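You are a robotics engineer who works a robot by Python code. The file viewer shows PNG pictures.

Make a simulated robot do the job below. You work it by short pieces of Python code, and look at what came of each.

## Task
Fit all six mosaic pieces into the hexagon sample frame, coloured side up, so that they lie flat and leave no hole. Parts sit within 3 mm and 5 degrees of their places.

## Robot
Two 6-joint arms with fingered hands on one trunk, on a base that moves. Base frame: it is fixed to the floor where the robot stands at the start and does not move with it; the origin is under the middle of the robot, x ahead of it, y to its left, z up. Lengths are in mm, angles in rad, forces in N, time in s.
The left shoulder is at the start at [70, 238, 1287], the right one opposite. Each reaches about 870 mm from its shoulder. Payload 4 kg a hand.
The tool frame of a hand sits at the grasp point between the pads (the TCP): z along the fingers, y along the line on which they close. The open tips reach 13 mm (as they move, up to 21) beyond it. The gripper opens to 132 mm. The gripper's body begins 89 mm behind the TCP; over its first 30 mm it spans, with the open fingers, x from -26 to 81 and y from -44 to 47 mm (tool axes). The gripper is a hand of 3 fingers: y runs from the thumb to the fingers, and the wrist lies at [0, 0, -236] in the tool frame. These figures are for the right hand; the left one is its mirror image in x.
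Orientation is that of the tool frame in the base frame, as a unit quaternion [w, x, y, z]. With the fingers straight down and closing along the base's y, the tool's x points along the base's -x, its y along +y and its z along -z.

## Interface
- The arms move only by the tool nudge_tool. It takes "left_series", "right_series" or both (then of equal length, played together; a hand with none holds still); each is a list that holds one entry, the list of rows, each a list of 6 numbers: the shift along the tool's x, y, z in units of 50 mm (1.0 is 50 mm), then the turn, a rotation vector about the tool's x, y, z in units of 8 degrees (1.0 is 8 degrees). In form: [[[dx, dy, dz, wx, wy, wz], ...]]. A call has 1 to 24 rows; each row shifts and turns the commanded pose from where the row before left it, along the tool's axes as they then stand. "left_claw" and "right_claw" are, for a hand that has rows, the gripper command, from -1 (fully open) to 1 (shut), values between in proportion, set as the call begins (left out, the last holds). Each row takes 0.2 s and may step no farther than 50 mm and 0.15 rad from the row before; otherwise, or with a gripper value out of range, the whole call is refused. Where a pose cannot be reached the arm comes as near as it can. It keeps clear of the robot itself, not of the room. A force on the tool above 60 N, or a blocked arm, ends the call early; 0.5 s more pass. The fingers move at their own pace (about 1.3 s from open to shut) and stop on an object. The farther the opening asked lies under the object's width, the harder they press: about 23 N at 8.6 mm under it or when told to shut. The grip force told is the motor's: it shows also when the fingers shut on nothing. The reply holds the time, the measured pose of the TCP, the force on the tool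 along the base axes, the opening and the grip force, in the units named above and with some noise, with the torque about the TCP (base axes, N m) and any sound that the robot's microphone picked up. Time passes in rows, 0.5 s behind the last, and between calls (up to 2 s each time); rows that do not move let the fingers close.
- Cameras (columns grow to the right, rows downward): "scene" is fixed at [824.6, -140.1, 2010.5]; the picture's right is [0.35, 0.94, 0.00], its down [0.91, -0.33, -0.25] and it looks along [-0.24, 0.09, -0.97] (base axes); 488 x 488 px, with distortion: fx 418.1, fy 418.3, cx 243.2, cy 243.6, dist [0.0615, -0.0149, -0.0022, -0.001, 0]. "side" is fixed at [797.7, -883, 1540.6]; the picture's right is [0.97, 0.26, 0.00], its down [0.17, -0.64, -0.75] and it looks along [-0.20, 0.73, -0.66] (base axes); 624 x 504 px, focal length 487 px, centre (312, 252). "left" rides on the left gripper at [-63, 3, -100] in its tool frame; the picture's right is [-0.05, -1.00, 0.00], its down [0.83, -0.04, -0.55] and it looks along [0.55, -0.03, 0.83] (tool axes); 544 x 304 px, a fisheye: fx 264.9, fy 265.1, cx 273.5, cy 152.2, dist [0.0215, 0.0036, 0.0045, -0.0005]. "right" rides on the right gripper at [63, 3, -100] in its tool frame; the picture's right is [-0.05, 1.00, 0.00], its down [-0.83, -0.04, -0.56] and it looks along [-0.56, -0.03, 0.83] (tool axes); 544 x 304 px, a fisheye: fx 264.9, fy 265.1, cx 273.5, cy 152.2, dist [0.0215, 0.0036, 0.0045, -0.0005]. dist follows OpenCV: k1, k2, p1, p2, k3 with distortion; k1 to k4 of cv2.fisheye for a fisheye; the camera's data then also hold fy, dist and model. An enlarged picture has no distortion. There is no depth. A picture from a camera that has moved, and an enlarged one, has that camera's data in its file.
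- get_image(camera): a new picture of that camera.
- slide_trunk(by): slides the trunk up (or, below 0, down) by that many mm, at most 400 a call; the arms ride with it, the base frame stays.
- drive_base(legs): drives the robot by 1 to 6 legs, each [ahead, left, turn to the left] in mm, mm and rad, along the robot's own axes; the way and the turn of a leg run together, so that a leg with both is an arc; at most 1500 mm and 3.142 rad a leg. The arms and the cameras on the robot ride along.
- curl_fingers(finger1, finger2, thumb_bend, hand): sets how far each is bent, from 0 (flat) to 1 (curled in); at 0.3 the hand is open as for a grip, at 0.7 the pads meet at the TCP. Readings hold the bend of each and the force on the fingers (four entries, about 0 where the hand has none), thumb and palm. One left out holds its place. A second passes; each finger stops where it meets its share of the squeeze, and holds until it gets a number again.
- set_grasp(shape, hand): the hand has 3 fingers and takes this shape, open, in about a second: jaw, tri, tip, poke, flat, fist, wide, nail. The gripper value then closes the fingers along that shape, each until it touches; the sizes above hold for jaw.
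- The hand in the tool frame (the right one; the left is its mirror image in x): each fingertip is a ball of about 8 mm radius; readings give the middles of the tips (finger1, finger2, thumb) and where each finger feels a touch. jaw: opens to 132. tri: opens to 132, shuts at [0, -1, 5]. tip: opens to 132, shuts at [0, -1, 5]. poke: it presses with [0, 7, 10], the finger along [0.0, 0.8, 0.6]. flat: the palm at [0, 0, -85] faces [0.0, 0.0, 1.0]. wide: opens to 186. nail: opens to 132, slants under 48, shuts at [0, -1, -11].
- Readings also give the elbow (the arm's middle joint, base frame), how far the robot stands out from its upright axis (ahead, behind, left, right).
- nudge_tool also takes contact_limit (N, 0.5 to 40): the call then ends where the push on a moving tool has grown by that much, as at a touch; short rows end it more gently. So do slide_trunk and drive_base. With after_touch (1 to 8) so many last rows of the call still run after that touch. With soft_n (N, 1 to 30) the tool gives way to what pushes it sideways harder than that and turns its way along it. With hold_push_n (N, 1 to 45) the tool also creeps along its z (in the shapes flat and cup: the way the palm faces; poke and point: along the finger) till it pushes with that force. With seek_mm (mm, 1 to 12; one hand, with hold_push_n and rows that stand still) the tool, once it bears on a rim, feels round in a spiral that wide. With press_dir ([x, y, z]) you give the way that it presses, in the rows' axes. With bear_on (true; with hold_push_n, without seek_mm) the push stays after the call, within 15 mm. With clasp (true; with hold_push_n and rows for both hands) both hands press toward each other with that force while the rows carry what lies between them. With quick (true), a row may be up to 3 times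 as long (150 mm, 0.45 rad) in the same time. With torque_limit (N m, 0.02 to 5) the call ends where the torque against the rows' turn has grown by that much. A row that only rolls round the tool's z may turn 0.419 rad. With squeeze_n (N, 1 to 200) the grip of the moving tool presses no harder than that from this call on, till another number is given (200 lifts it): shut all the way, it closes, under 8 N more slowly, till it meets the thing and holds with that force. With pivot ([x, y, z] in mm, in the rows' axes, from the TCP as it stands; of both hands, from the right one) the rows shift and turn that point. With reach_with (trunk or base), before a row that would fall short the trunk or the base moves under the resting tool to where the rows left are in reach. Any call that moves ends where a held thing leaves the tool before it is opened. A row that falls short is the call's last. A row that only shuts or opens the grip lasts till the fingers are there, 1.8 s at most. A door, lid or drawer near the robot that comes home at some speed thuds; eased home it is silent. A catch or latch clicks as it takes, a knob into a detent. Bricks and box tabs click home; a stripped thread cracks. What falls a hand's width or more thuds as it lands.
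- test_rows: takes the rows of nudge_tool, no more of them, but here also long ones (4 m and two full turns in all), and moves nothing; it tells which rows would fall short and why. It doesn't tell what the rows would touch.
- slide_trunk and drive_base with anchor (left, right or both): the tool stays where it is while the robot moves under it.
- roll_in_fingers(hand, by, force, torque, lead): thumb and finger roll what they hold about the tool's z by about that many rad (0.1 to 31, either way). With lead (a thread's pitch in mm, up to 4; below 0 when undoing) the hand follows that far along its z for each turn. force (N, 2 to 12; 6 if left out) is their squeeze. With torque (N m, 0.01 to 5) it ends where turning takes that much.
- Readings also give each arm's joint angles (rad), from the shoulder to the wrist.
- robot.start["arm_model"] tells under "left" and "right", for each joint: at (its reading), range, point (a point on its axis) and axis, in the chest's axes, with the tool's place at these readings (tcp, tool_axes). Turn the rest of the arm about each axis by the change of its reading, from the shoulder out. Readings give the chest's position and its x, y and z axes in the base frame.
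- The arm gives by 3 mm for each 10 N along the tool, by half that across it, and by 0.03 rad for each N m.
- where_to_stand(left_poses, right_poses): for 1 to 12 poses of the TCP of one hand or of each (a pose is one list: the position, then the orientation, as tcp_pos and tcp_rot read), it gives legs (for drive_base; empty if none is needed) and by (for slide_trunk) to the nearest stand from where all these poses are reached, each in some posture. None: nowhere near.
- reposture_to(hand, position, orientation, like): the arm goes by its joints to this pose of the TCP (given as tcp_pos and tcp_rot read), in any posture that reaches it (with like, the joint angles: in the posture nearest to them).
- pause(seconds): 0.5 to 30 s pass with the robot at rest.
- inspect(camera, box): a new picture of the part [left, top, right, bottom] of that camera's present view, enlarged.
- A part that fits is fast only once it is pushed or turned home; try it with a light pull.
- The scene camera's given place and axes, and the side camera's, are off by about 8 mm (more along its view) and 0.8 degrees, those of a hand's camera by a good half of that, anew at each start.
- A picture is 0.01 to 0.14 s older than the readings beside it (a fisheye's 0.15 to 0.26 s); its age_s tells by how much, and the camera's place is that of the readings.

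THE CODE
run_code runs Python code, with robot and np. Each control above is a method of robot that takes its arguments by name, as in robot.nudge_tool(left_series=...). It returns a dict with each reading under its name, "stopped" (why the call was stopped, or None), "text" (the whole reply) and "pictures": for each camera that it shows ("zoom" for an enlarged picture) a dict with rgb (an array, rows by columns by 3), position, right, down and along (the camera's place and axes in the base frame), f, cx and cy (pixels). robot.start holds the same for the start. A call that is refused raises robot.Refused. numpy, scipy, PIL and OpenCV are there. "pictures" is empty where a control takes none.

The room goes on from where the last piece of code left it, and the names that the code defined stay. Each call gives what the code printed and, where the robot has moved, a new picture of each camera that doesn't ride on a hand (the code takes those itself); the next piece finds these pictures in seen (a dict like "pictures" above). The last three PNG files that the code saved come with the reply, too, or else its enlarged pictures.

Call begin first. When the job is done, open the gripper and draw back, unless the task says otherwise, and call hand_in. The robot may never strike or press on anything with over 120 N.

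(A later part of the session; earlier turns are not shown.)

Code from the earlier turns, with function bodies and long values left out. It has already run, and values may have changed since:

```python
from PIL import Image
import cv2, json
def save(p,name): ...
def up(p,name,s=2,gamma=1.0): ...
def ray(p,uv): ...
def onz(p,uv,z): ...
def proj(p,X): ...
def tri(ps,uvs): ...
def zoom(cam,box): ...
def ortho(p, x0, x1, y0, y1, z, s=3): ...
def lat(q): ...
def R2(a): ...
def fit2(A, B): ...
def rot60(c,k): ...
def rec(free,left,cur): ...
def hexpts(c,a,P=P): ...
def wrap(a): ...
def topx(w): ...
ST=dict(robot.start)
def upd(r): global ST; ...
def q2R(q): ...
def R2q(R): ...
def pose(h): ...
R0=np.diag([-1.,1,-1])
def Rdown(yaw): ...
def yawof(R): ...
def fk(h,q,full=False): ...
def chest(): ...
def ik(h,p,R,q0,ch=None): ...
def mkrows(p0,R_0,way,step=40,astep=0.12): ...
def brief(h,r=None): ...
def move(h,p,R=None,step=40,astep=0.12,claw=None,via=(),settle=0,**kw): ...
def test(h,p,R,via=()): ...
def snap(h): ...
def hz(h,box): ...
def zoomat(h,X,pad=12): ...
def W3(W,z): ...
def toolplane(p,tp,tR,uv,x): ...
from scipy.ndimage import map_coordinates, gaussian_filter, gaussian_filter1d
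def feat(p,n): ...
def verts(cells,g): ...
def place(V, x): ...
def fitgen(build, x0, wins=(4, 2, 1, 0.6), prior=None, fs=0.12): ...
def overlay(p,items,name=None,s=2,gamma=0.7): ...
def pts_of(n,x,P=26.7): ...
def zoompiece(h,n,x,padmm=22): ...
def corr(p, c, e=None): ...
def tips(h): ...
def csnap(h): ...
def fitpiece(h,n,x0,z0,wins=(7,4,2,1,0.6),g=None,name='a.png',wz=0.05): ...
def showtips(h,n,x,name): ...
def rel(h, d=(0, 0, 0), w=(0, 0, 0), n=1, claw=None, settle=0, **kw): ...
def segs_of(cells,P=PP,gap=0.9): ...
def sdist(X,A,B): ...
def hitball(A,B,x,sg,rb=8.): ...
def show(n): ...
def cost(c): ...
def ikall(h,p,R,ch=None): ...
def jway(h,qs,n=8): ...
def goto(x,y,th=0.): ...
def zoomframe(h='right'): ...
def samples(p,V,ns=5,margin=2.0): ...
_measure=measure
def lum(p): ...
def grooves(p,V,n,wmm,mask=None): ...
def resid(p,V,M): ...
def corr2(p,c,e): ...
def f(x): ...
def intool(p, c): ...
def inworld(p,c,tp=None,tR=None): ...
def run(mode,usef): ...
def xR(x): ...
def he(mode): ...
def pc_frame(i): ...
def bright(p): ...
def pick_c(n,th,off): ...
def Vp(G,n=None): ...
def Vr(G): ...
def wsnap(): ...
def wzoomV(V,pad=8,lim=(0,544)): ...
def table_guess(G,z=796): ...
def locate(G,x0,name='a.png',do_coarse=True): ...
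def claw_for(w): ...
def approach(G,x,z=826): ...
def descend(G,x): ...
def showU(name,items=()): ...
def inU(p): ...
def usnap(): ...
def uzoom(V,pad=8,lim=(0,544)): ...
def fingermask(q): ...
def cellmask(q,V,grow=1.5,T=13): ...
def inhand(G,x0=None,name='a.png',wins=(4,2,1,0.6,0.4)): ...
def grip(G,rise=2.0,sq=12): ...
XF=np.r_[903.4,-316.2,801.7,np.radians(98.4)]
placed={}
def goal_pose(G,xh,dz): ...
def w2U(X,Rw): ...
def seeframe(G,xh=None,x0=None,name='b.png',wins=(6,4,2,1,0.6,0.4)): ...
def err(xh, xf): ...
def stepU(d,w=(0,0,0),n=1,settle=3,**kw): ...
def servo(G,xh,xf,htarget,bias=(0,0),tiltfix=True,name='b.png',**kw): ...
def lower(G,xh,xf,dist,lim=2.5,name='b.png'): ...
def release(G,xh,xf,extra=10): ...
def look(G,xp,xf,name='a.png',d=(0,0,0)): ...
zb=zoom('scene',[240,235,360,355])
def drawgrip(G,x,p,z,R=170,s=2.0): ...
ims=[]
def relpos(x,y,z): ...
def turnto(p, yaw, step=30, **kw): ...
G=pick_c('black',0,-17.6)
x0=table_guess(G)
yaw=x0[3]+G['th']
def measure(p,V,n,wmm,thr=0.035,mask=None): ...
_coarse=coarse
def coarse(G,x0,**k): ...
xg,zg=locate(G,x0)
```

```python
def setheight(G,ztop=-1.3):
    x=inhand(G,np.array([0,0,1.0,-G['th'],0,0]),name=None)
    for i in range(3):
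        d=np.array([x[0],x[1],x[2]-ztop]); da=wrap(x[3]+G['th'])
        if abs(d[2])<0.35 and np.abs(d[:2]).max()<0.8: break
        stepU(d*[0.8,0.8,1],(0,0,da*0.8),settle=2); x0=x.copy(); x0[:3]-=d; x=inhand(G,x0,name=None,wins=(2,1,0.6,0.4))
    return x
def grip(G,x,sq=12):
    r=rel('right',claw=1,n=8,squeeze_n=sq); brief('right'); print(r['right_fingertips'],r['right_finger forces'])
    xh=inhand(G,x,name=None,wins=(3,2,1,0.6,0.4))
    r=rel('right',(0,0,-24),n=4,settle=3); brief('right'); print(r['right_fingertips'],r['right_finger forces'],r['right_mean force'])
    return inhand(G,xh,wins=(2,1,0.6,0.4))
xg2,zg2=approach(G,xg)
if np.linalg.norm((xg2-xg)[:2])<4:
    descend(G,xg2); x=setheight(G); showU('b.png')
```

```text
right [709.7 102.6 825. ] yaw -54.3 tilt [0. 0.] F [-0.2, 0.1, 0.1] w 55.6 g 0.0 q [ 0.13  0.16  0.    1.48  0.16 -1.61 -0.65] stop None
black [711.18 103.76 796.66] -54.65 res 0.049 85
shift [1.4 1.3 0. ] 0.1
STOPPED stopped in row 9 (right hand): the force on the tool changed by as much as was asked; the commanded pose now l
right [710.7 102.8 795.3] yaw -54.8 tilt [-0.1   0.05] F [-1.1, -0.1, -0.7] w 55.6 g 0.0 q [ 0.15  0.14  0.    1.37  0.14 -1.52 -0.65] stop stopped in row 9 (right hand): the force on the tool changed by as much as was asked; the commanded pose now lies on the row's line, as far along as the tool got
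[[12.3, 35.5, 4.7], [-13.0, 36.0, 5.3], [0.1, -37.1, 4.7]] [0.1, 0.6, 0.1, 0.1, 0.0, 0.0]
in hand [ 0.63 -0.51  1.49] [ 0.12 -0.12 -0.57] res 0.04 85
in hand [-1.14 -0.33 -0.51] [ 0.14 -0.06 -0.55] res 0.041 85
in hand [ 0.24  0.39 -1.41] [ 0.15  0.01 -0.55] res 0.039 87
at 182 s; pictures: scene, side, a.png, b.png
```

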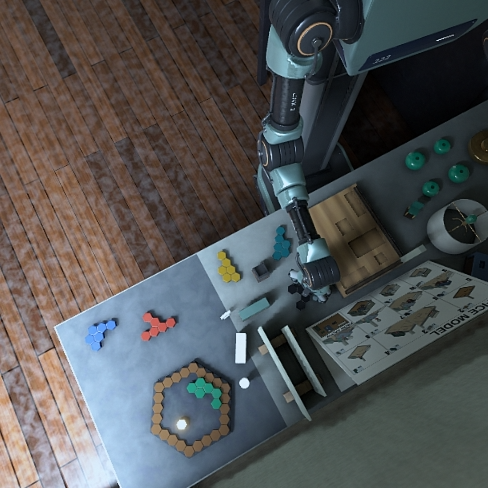

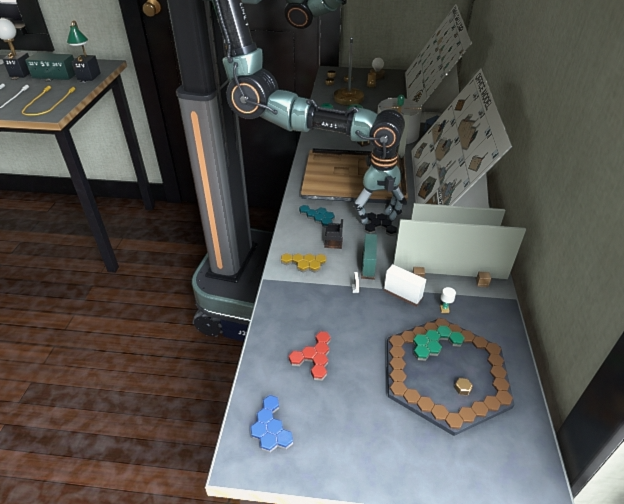

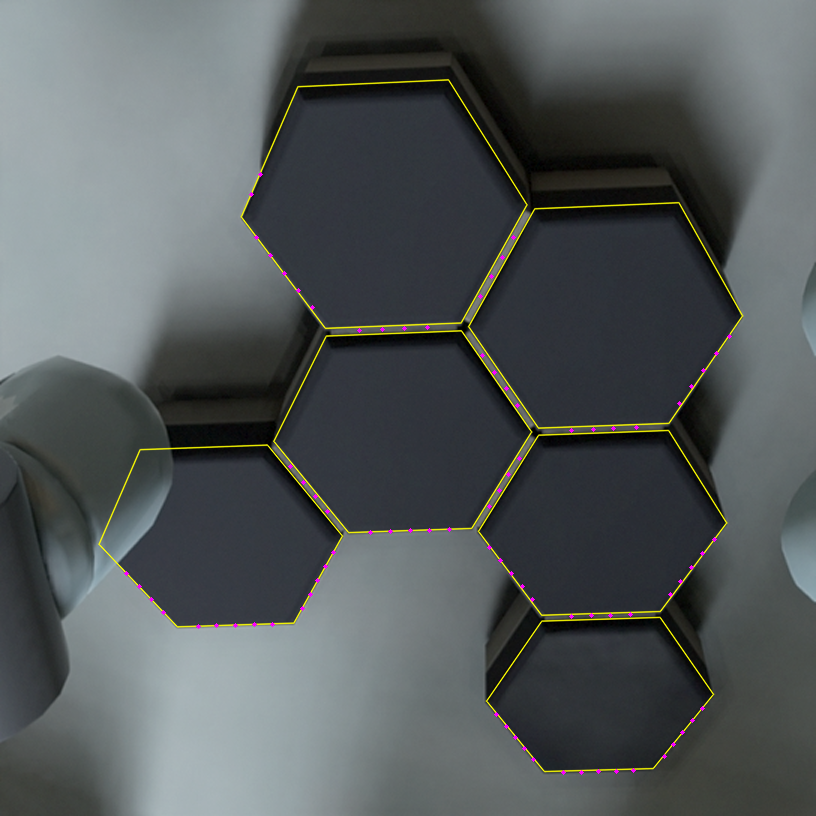

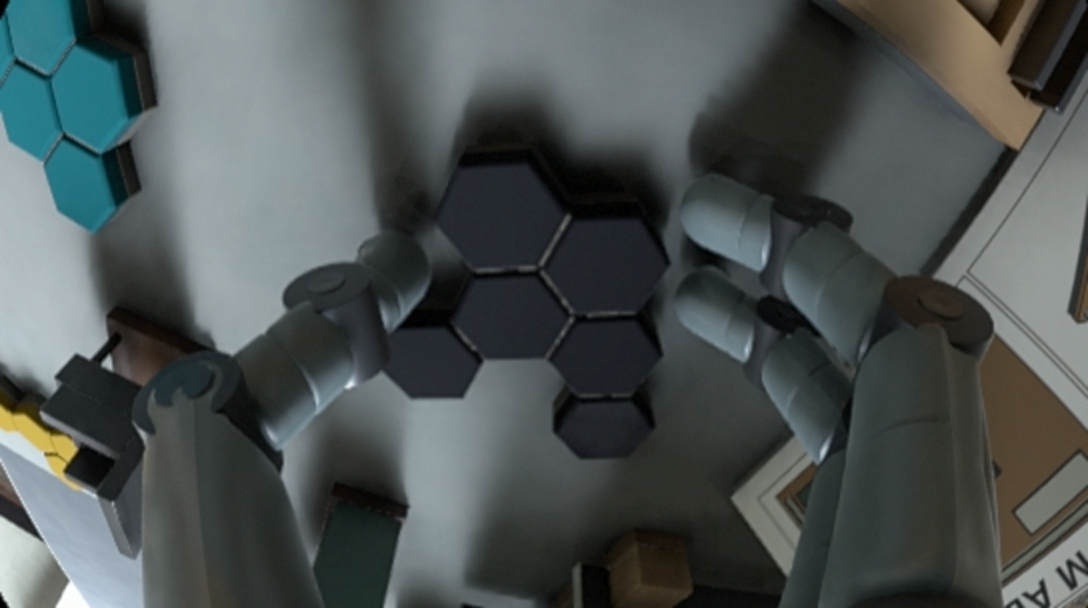

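```python
xh=grip(G,x); up(zoom('side',[335,170,425,250]),'c.png',1.5,0.7)
```

```text
right [711.2 103.  798. ] yaw -54.8 tilt [-0.15 -0.05] F [0.6, 0.9, 0.1] w 35.7 g 9.0 q [ 0.14  0.14  0.    1.38  0.14 -1.53 -0.65] stop None
[[12.0, 26.3, 5.8], [-12.0, 26.5, 4.4], [-0.1, -25.1, 4.1]] [3.9, 3.8, 0.0, 0.1, 6.7, 0.0]
in hand [ 0.11 -0.03 -2.02] [-0.95 -0.1  -0.69] res 0.039 69
right [709.9 103.6 821.7] yaw -54.8 tilt [-0.15 -0.05] F [0.1, -0.2, -0.6] w 35.9 g 11.8 q [ 0.14  0.15  0.    1.47  0.15 -1.61 -0.64] stop None
[[12.0, 24.9, 4.7], [-12.2, 25.4, 4.9], [-0.1, -25.1, 4.1]] [5.6, 5.5, 0.0, 0.0, 10.2, 0.1] [-0.29, 0.22, -0.39]
in hand [-0.13 -0.3  -1.68] [-1.16  0.67  1.73] res 0.03 72
at 186 s; pictures: scene, side, a.png, c.png
```

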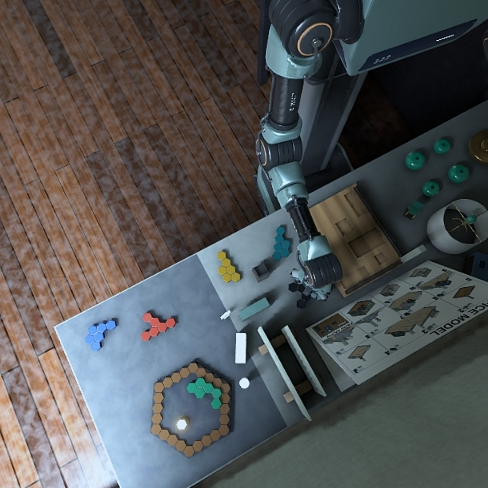

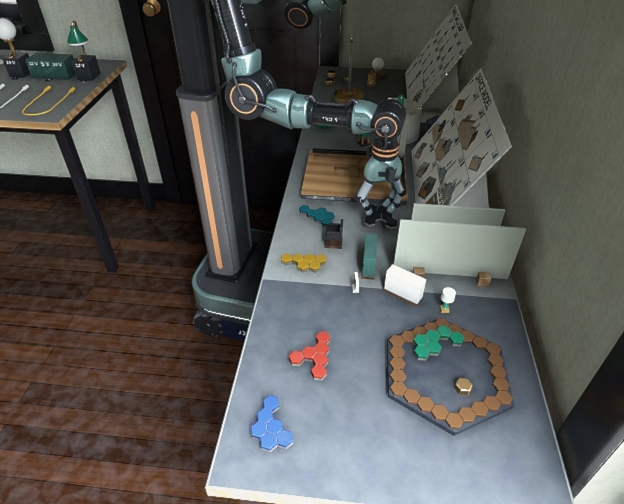

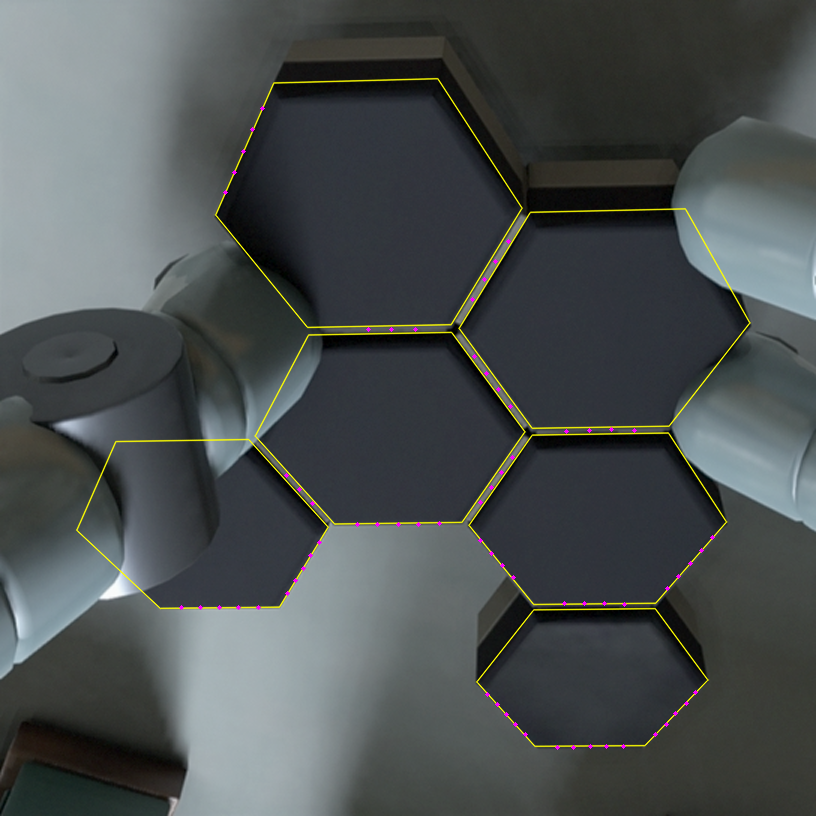

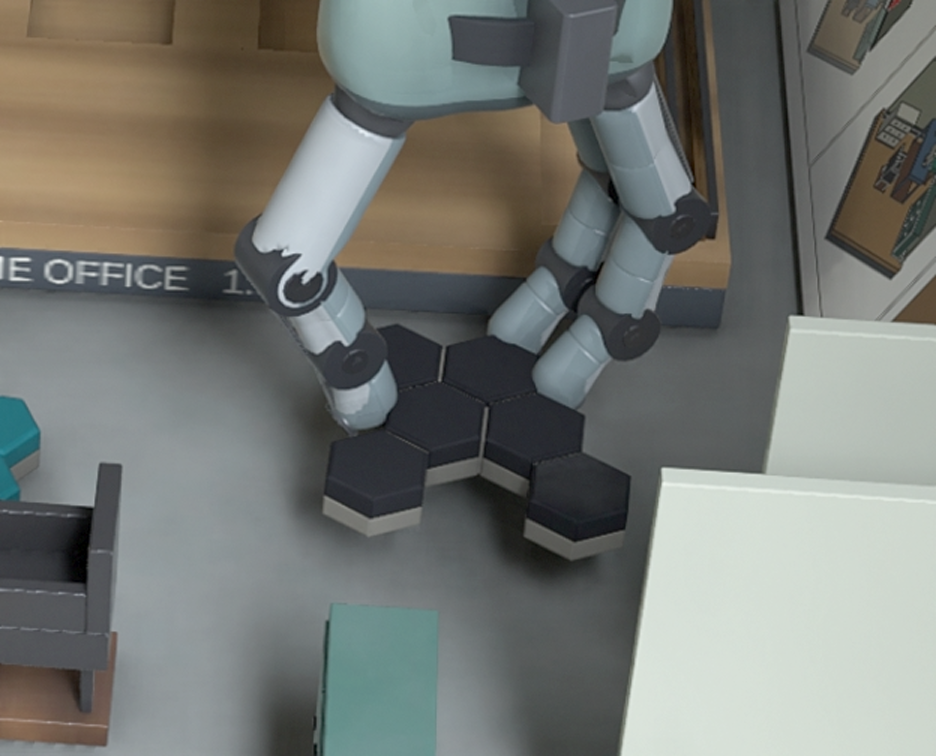

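```python
upd(robot.pause(seconds=4)); xh=inhand(G,xh,name=None,wins=(2,1,0.6,0.4))
upd(robot.pause(seconds=4)); xh=inhand(G,xh,name=None,wins=(2,1,0.6,0.4))
```

```text
in hand [-0.12 -0.28 -1.64] [-1.18  0.68  1.77] res 0.03 71
in hand [-0.13 -0.17 -1.9 ] [-1.18 -0.08 -0.1 ] res 0.034 72
at 194 s; pictures: scene, side, 319_zoom.png, 322_zoom.png
```

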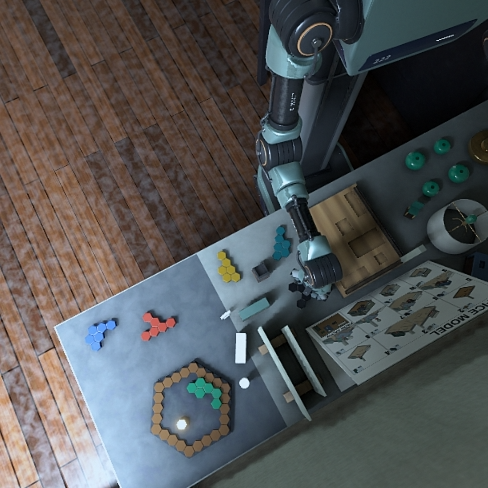

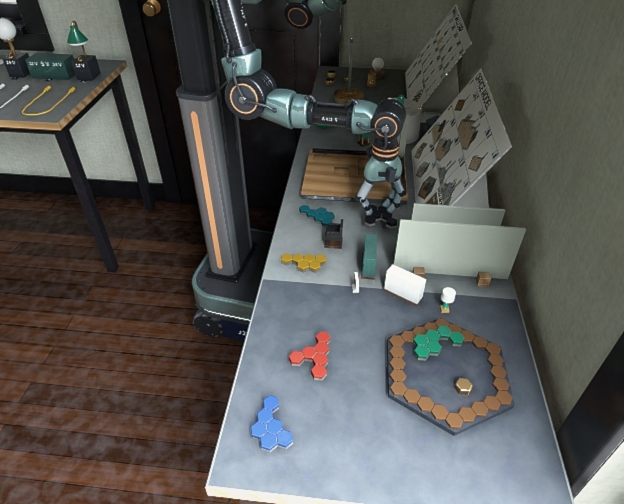

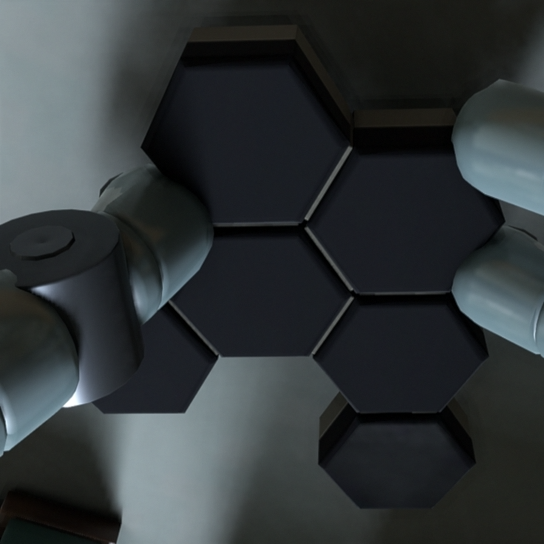

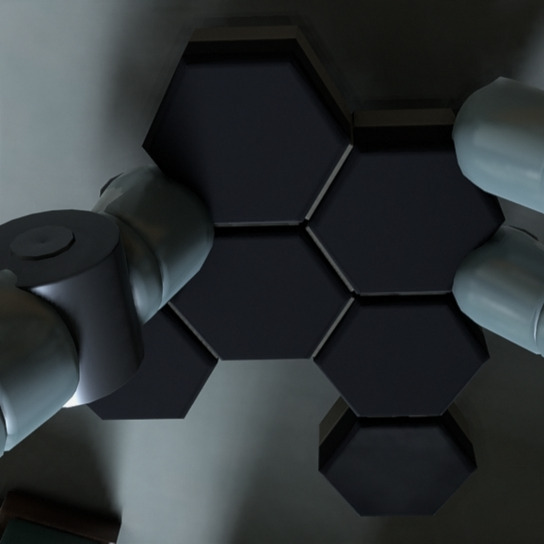

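```python
p0,Rc=pose('right')
move('right',[p0[0]-10,p0[1],905],None,step=20); move('right',relpos(350,-340,905),None,step=20)
goto(255,10); goto(440,30,np.radians(-14)); brief('right'); print(ST['stands out'])
p,R=goal_pose(G,xh,50); print(p,np.degrees(yawof(R)))
o=ikall('right',p,R); print(o[1].round(2))
```

```text
base [255.6, 14.2, -0.003] None
base [435.6, 33.0, -0.248] None
right [ 695.9 -387.9  904.4] yaw -68.2 tilt [0.03 0.25] F [-0.9, 0.1, -1.3] w 35.1 g 12.2 q [-0.22  0.54  0.    2.03  0.54 -1.74 -0.39] stop None
[414.0, 266.0, 422.0, 475.0]
[ 849.03063466 -337.22104084  853.598729  ] 99.58486663523288
[ 0.23  0.06  0.    1.46  0.06 -1.68  2.73]
at 202 s; pictures: scene, side
```

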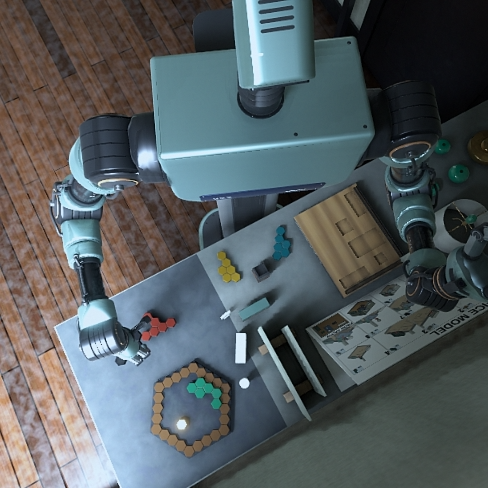

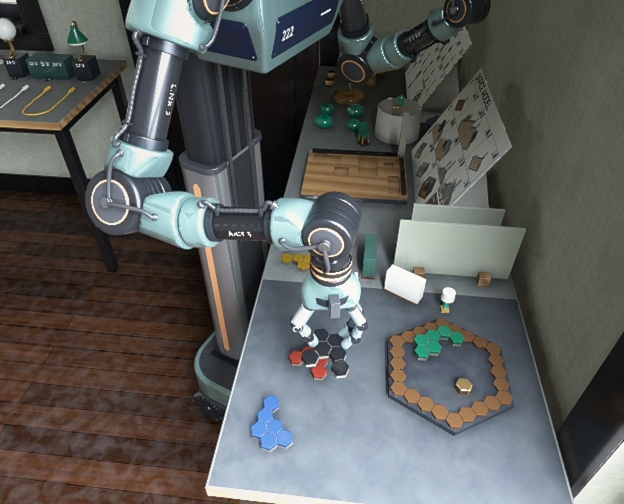

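```python
turnto([p[0],p[1],880],yawof(R),step=20,astep=0.1); r=move('right',p,R,step=15,settle=3); brief('right')
xh=inhand(G,xh,wins=(2,1,0.6,0.4)); xf=seeframe(G,xh); err(xh,xf)
if np.linalg.norm((xh-xf)[:2])<8:
    xh,xf=servo(G,xh,xf,30,name=None)
    xh,xf=servo(G,xh,xf,24.5)
    up(zoom('side',[375,320,475,400]),'c.png',1.5,0.8)
```

```text
right [ 848.3 -337.7  852.4] yaw 99.6 tilt [-0.07 -0.09] F [0.4, -0.4, -0.8] w 35.1 g 12.2 q [ 0.22  0.06  0.    1.48  0.06 -1.69  2.73] stop None
in hand [-0.11 -0.38 -1.75] [-1.45  1.26  2.06] res 0.026 70
frame   [ -0.34  -2.05 -50.66] [-1.18  0.05 -0.16] res 0.095 345 vs guess [-0.6 -1.   0. ]
  offset [0.37 1.71] turn -0.26 top over rim 48.91 tilt [-1.21 -2.21]
  offset [0.37 1.71] turn -0.26 top over rim 48.91 tilt [-1.21 -2.21]
in hand [-0.1  -0.4  -1.83] [-1.43  1.29  2.11] res 0.018 67
frame   [ -1.05   2.21 -32.07] [-1.68  1.39  1.51] res 0.113 309 vs guess [-0.2  2.1 -0.3]
  offset [ 0.15 -1.88] turn 0.24 top over rim 30.31 tilt [ 0.09 -0.59]
  F [-0.14, 0.39, -0.91]
  offset [ 0.15 -1.88] turn 0.24 top over rim 30.31 tilt [ 0.09 -0.59]
in hand [-0.09 -0.41 -1.83] [-1.43  1.3   2.14] res 0.021 65
frame   [ -0.51  -1.3  -26.38] [-1.15  1.08  2.17] res 0.11 312 vs guess [ 0.4 -1.5 -0.1]
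  offset [-0.51  1.35] turn -0.27 top over rim 24.53 tilt [-0.23  0.03]
  F [-0.18, -0.15, -0.68]
at 214 s; pictures: scene, side, a.png, b.png, c.png
```

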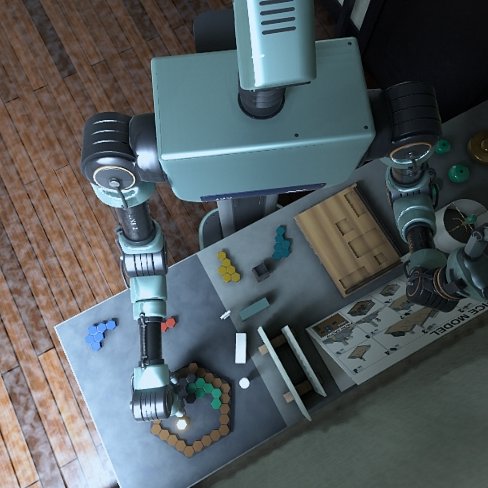

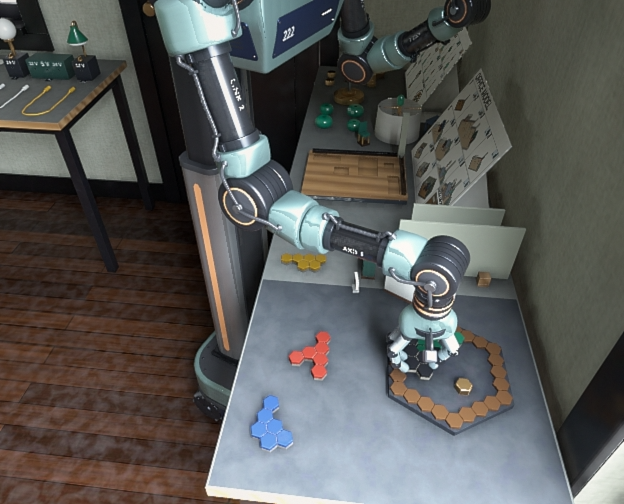

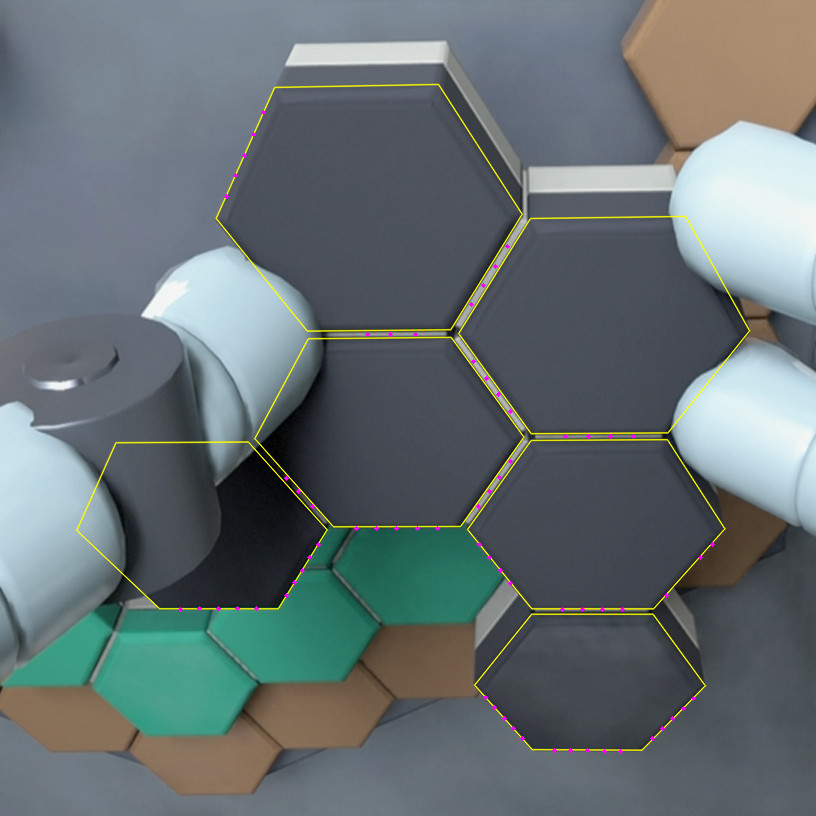

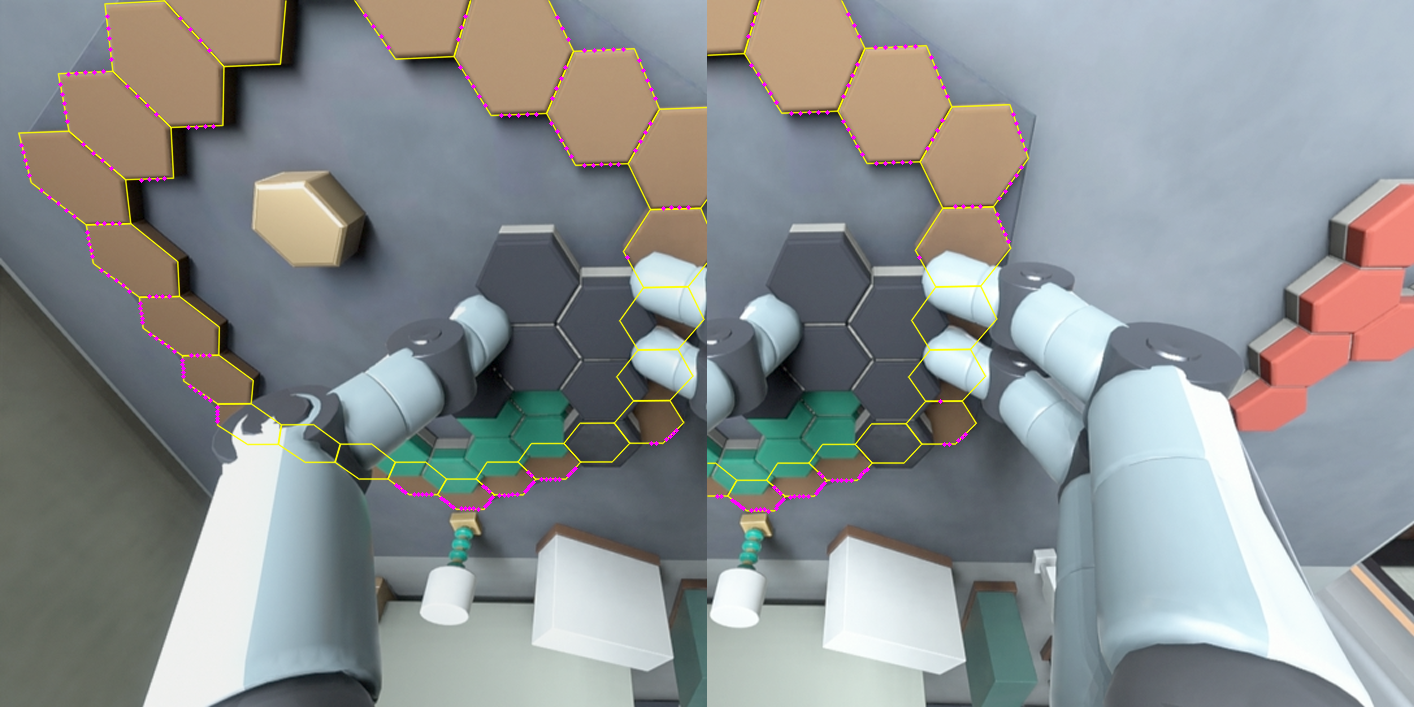

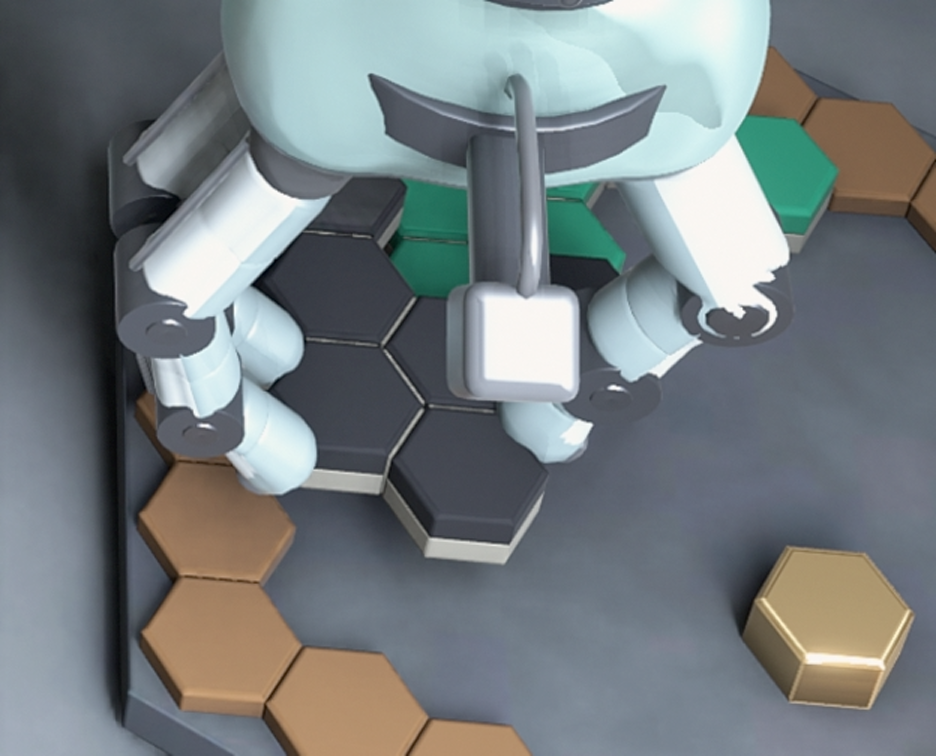

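```python
import io,contextlib
def quiet(f,*a,**k):
    with contextlib.redirect_stdout(io.StringIO()): return f(*a,**k)
for d in [(0,0,0),(0,-0.3,0),(0,-0.3,0),(0,-0.3,0),(0,-0.3,0),(0.3,0,0),(0.3,0,0),(0,0,-0.4),(0,0,-0.4),(0,0,0)]:
    r=stepU(d,settle=2); x0=xf.copy(); x0[:3]-=d
    x1=quiet(seeframe,G,xh,x0,name=None,wins=(2,1,0.5)); print(d,'moved',(xf-x1)[:3].round(2),np.degrees((xf-x1)[3:]).round(2),r['right_tcp_pos']); xf=x1
xh=inhand(G,xh,name=None,wins=(2,1,0.6,0.4)); err(xh,xf); showU('a.png')
```

```text
(0, 0, 0) moved [ 0.4  -0.22  0.08] [-0.    0.01  0.01] [849.8, -338.4, 828.5]
(0, -0.3, 0) moved [-0.19 -0.83 -0.23] [-0.   -0.02 -0.01] [849.7, -338.9, 830.3]
(0, -0.3, 0) moved [ 0.07 -0.1  -0.  ] [ 0.01 -0.    0.01] [849.7, -338.8, 830.3]
(0, -0.3, 0) moved [-0.03  0.04 -0.01] [-0.  0.  0.] [849.6, -338.8, 830.3]
(0, -0.3, 0) moved [-0.03 -0.01  0.02] [ 0.   -0.01  0.  ] [849.7, -338.8, 830.3]
(0.3, 0, 0) moved [0.01 0.01 0.  ] [0.   0.01 0.  ] [849.6, -338.8, 830.3]
(0.3, 0, 0) moved [ 1.19 -0.72  0.88] [ 0.01 -0.03  0.  ] [850.7, -337.8, 830.4]
(0, 0, -0.4) moved [-0.5   0.61 -1.29] [-0.01  0.05 -0.01] [850.9, -338.5, 828.0]
(0, 0, -0.4) moved [-0.15  0.05 -0.04] [ 0.   -0.01  0.01] [850.9, -338.4, 827.9]
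(0, 0, 0) moved [ 0.4  -0.01 -0.3 ] [ 0.01 -0.03 -0.03] [850.9, -338.2, 827.8]
in hand [-0.09 -0.41 -1.83] [-1.44  1.32  2.14] res 0.02 66
  offset [0.69 0.16] turn -0.28 top over rim 23.71 tilt [-0.22  0.04]
at 221 s; pictures: scene, side, a.png
```

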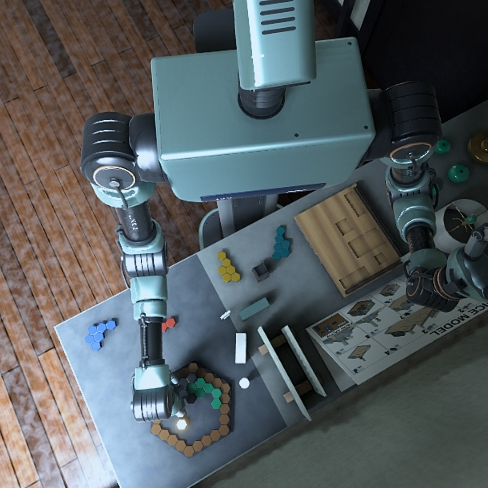

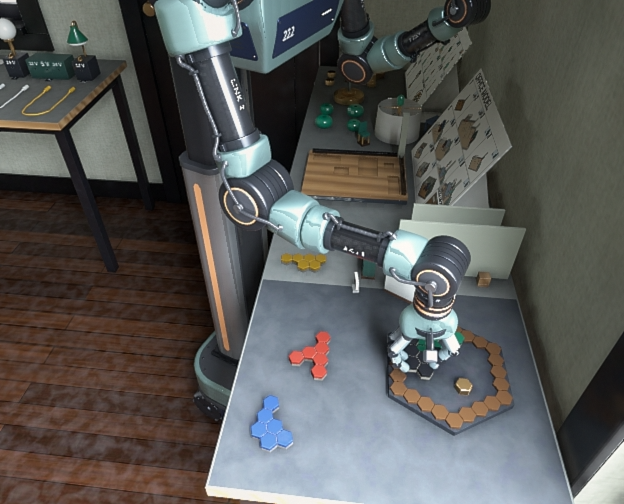

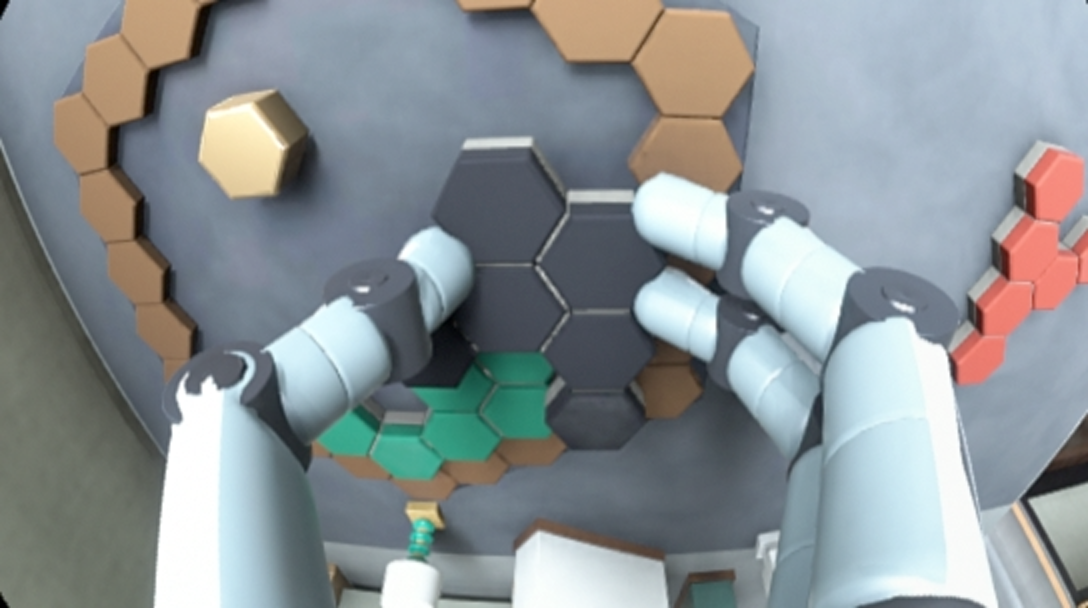

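```python
for by in (3,-1,-1,-1):
    r=upd(robot.slide_trunk(by=by)); x0=xf.copy(); x0[2]-=by
    x1=quiet(seeframe,G,xh,x0,name=None,wins=(2,1,0.5)); print(by,'moved',(xf-x1)[:3].round(2),np.degrees((xf-x1)[3:]).round(2),r['right_tcp_pos'],r['time']); xf=x1
xh=inhand(G,xh,name=None,wins=(2,1,0.6,0.4)); err(xh,xf); showU('a.png')
```

```text
3 moved [ 0.48 -0.38  3.6 ] [-0.01  0.01  0.05] [850.1, -338.5, 830.7] 221.8
-1 moved [ 0.25  0.05 -1.58] [ 0.    0.03 -0.03] [849.2, -337.4, 831.1] 222.6
-1 moved [ 0.08 -0.04 -0.06] [ 0.   -0.    0.01] [849.1, -337.9, 831.0] 223.2
-1 moved [-0.6   0.43 -0.61] [ 0.   -0.01 -0.02] [851.4, -337.9, 827.6] 223.7
in hand [-0.11 -0.4  -1.8 ] [-1.44  1.34  2.14] res 0.028 67
  offset [0.84 0.24] turn -0.29 top over rim 25.08 tilt [-0.26  0.03]
at 224 s; pictures: scene, side, a.png
```

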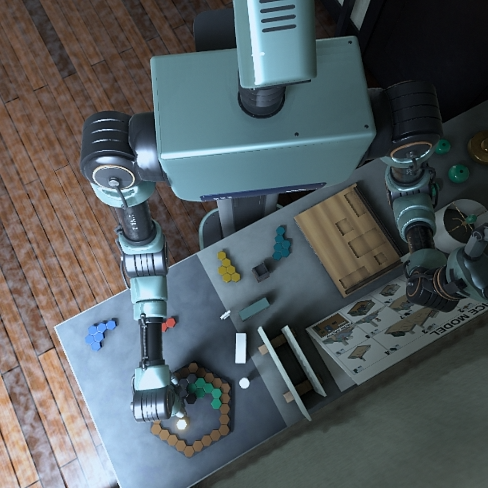

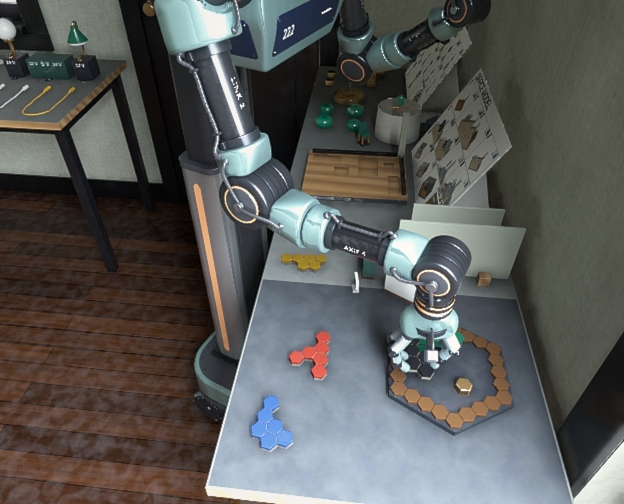

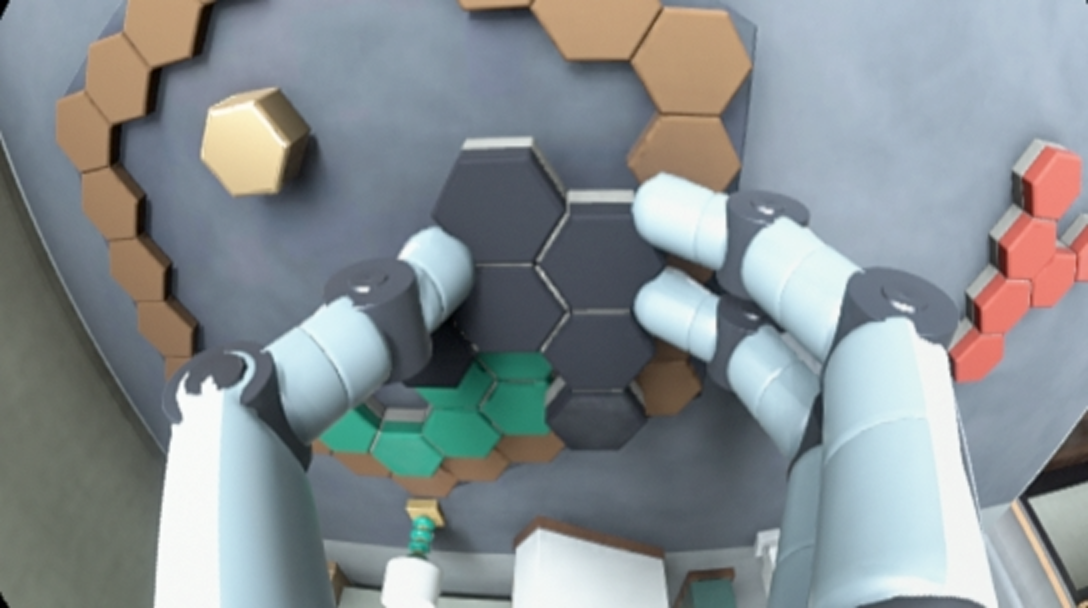

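```python
def meas(G,xh,xf,d=(0,0,0)):
    x0=xf.copy(); x0[:3]-=d
    xh=quiet(inhand,G,xh,name=None,wins=(2,1,0.5)); xf=quiet(seeframe,G,xh,x0,name=None,wins=(2.5,1,0.5))
    return xh,xf
def insert(G,xh,xf,hend,bias=(0,0),gain=0.4,step=1.3,fmax=2.0,first=None,nmax=16):
    for i in range(nmax):
        e,da,h,tl=quiet(err,xh,xf); n=xR(xf)[:,2]
        if h<=hend+0.3: break
        g=first if (i==0 and first) else gain
        d=-g*(e-np.r_[bias,0])-n*min(step,max(h-hend,1.0)); w=np.zeros(3)
        if abs(da)>np.radians(0.45): w[2]=-da*0.7
        if np.linalg.norm(tl)>np.radians(0.9): w[:2]=tl[:2]*0.6
        r=quiet(stepU,d,w,settle=0,contact_limit=4); st=r['stopped']; r=rel('right',n=3)
        xh,xf=meas(G,xh,xf,d); e,da,h,tl=quiet(err,xh,xf); F=R0@pose('right')[1].T@np.array(r['right_mean force'])
        print(f"off {e[0]:5.2f} {e[1]:5.2f} turn {np.degrees(da):5.2f} h {h:5.2f} tilt {np.degrees(tl[0]):5.2f} {np.degrees(tl[1]):5.2f} F",F.round(1),'hand',xh[:3].round(1),np.degrees(xh[4:]).round(1),'frz',xf[2].round(1),'STOP' if st else '')
        if F[2]>-0.9+fmax or st or np.linalg.norm(F[:2])>4: break
    return xh,xf
xh,xf=insert(G,xh,xf,9.0,bias=(-0.5,-0.2),first=0.9)
up(hz('right',[170,30,390,250]),'a.png',1.8,0.8)
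```

```text
off -0.52 -1.18 turn -0.28 h 22.78 tilt -0.27  0.01 F [-0.  -0.3 -1. ] hand [-0.1 -0.4 -1.9] [1.3 2.1] frz -24.6 
off -0.66  0.20 turn -0.31 h 21.47 tilt -0.24  0.02 F [-0.3 -0.1 -0.7] hand [-0.1 -0.4 -1.9] [1.3 2.1] frz -23.4 
off -0.49 -0.43 turn -0.14 h 19.63 tilt -0.32  1.01 F [-0.   0.6 -0.6] hand [-0.1 -0.4 -1.9] [1.4 1.2] frz -21.5 
off -0.42 -0.34 turn -0.12 h 18.38 tilt -0.29 -0.53 F [ 0.1  0.1 -1.3] hand [-0.1 -0.4 -1.8] [1.5 2. ] frz -20.2 
off  0.12 -0.31 turn -0.14 h 16.90 tilt  0.15 -1.82 F [ 0.2  0.4 -0.7] hand [-0.  -0.3 -2.2] [1.  3.3] frz -19.1 
off -1.05 -0.28 turn -0.21 h 15.33 tilt  0.23 -1.10 F [-0.   0.2 -1.2] hand [ 0.1 -0.3 -2.4] [1.  3.7] frz -17.8 
off -0.58 -0.22 turn -0.31 h 14.42 tilt -0.07 -0.66 F [ 0.  -0.1 -0.7] hand [-0.  -0.3 -2.2] [1.  3.9] frz -16.7 
off -0.56 -0.37 turn -0.30 h 13.45 tilt -0.50  0.26 F [ 0.1 -0.1 -0.8] hand [-0.2 -0.4 -1.9] [1.4 3. ] frz -15.4 
off -0.30 -0.31 turn -0.20 h 12.33 tilt -0.55  0.36 F [-0.3  0.1 -1. ] hand [-0.2 -0.4 -1.9] [1.5 2.9] frz -14.2 
off -0.93  0.11 turn -0.31 h 11.29 tilt -0.22  0.34 F [ 0.1  0.2 -0.3] hand [-0.2 -0.4 -1.8] [1.2 2.9] frz -13.1 
off -0.75  0.09 turn -0.26 h 10.84 tilt -0.95 -0.31 F [-0.5  0.3  1.9] hand [-0.1 -0.5 -1.8] [1.8 3.5] frz -12.7
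at 238 s; pictures: scene, side, a.png
```

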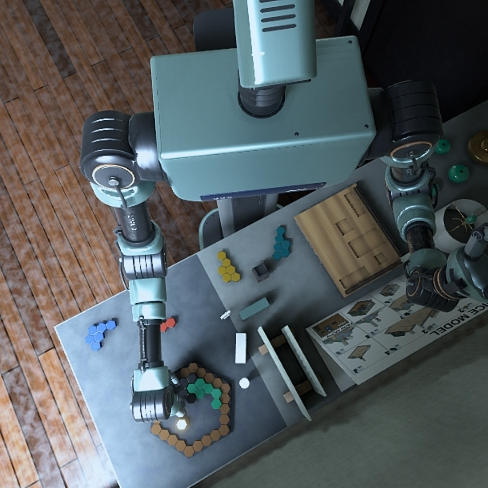

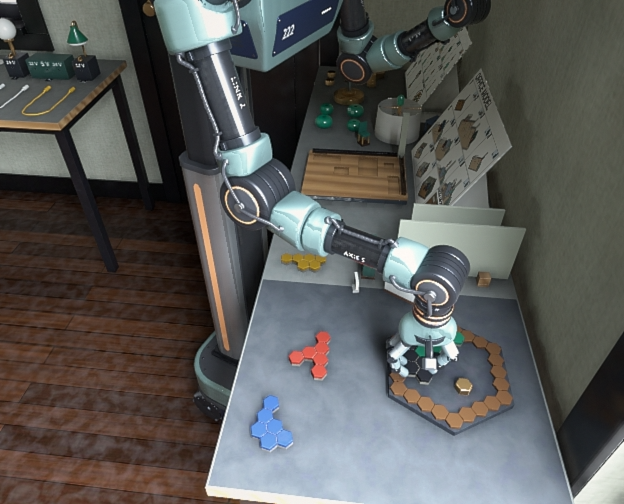

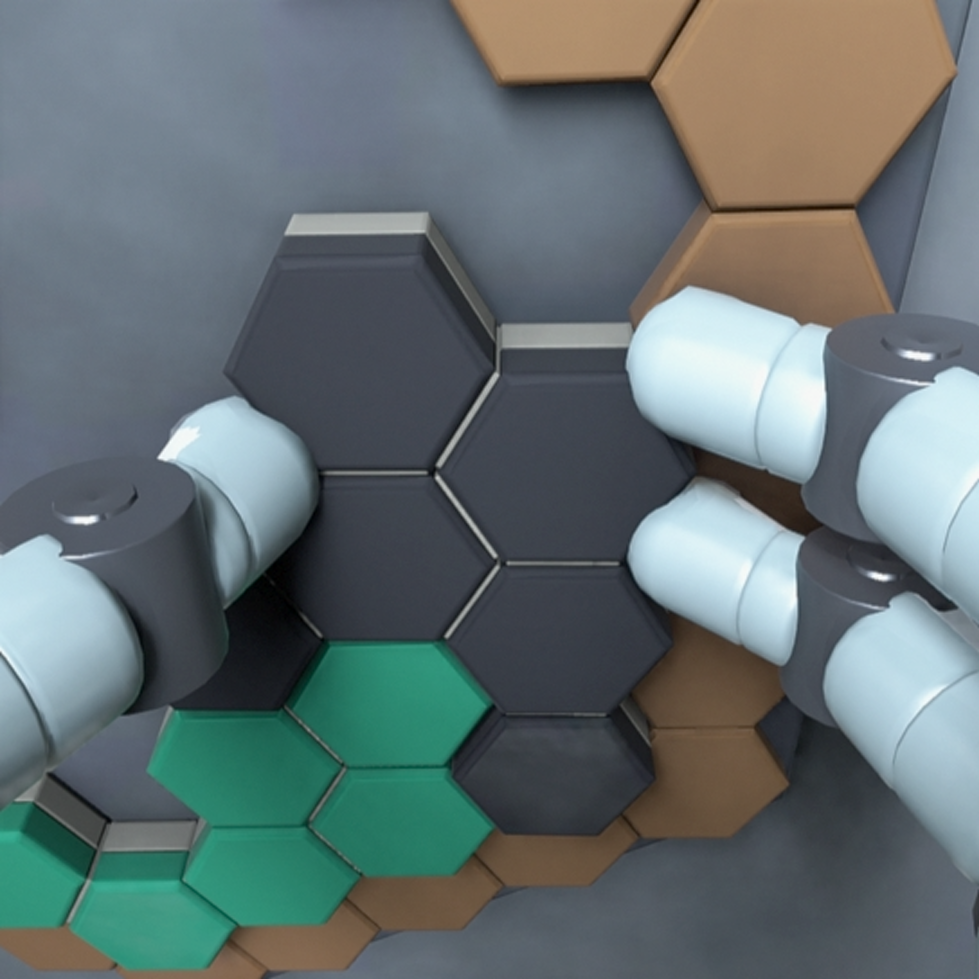

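```python
d=np.array([1.0,0.3,0.5]); r=stepU(d); xh,xf=meas(G,xh,xf,d); e,da,h,tl=err(xh,xf); print(r['right_mean force'])
xp,xf=release(G,xh,xf)
up(hz('right',[170,30,390,250]),'b.png',1.8,0.8)
```

```text
offset [ 0.   -0.15] turn -0.22 top over rim 10.66 tilt [-1.11 -0.54]
[-0.53, -1.3, 2.53]
right [ 850.1 -338.2  814.6] yaw 99.5 tilt [0.13 3.34] F [0.5, 0.2, 2.9] w 44.1 g 0.1 q [ 0.24  0.08  0.    1.32  0.14 -1.56  2.71] stop None
[0.48, -0.24, 2.13] [2.7, 0.0, 0.1, 0.0, 0.0, 0.1] 
in hand [-0.97 -0.93 -4.51] [-0.58  0.75  2.91] res 0.077 73
frame   [ -1.51   0.37 -12.48] [-1.2   0.9   3.24] res 0.101 319 vs guess [-0.8  0.6  0. ]
  offset [ 0.08 -1.18] turn 0.62 top over rim 8.0 tilt [0.14 0.33]
at 240 s; pictures: scene, side, a.png, b.png
```

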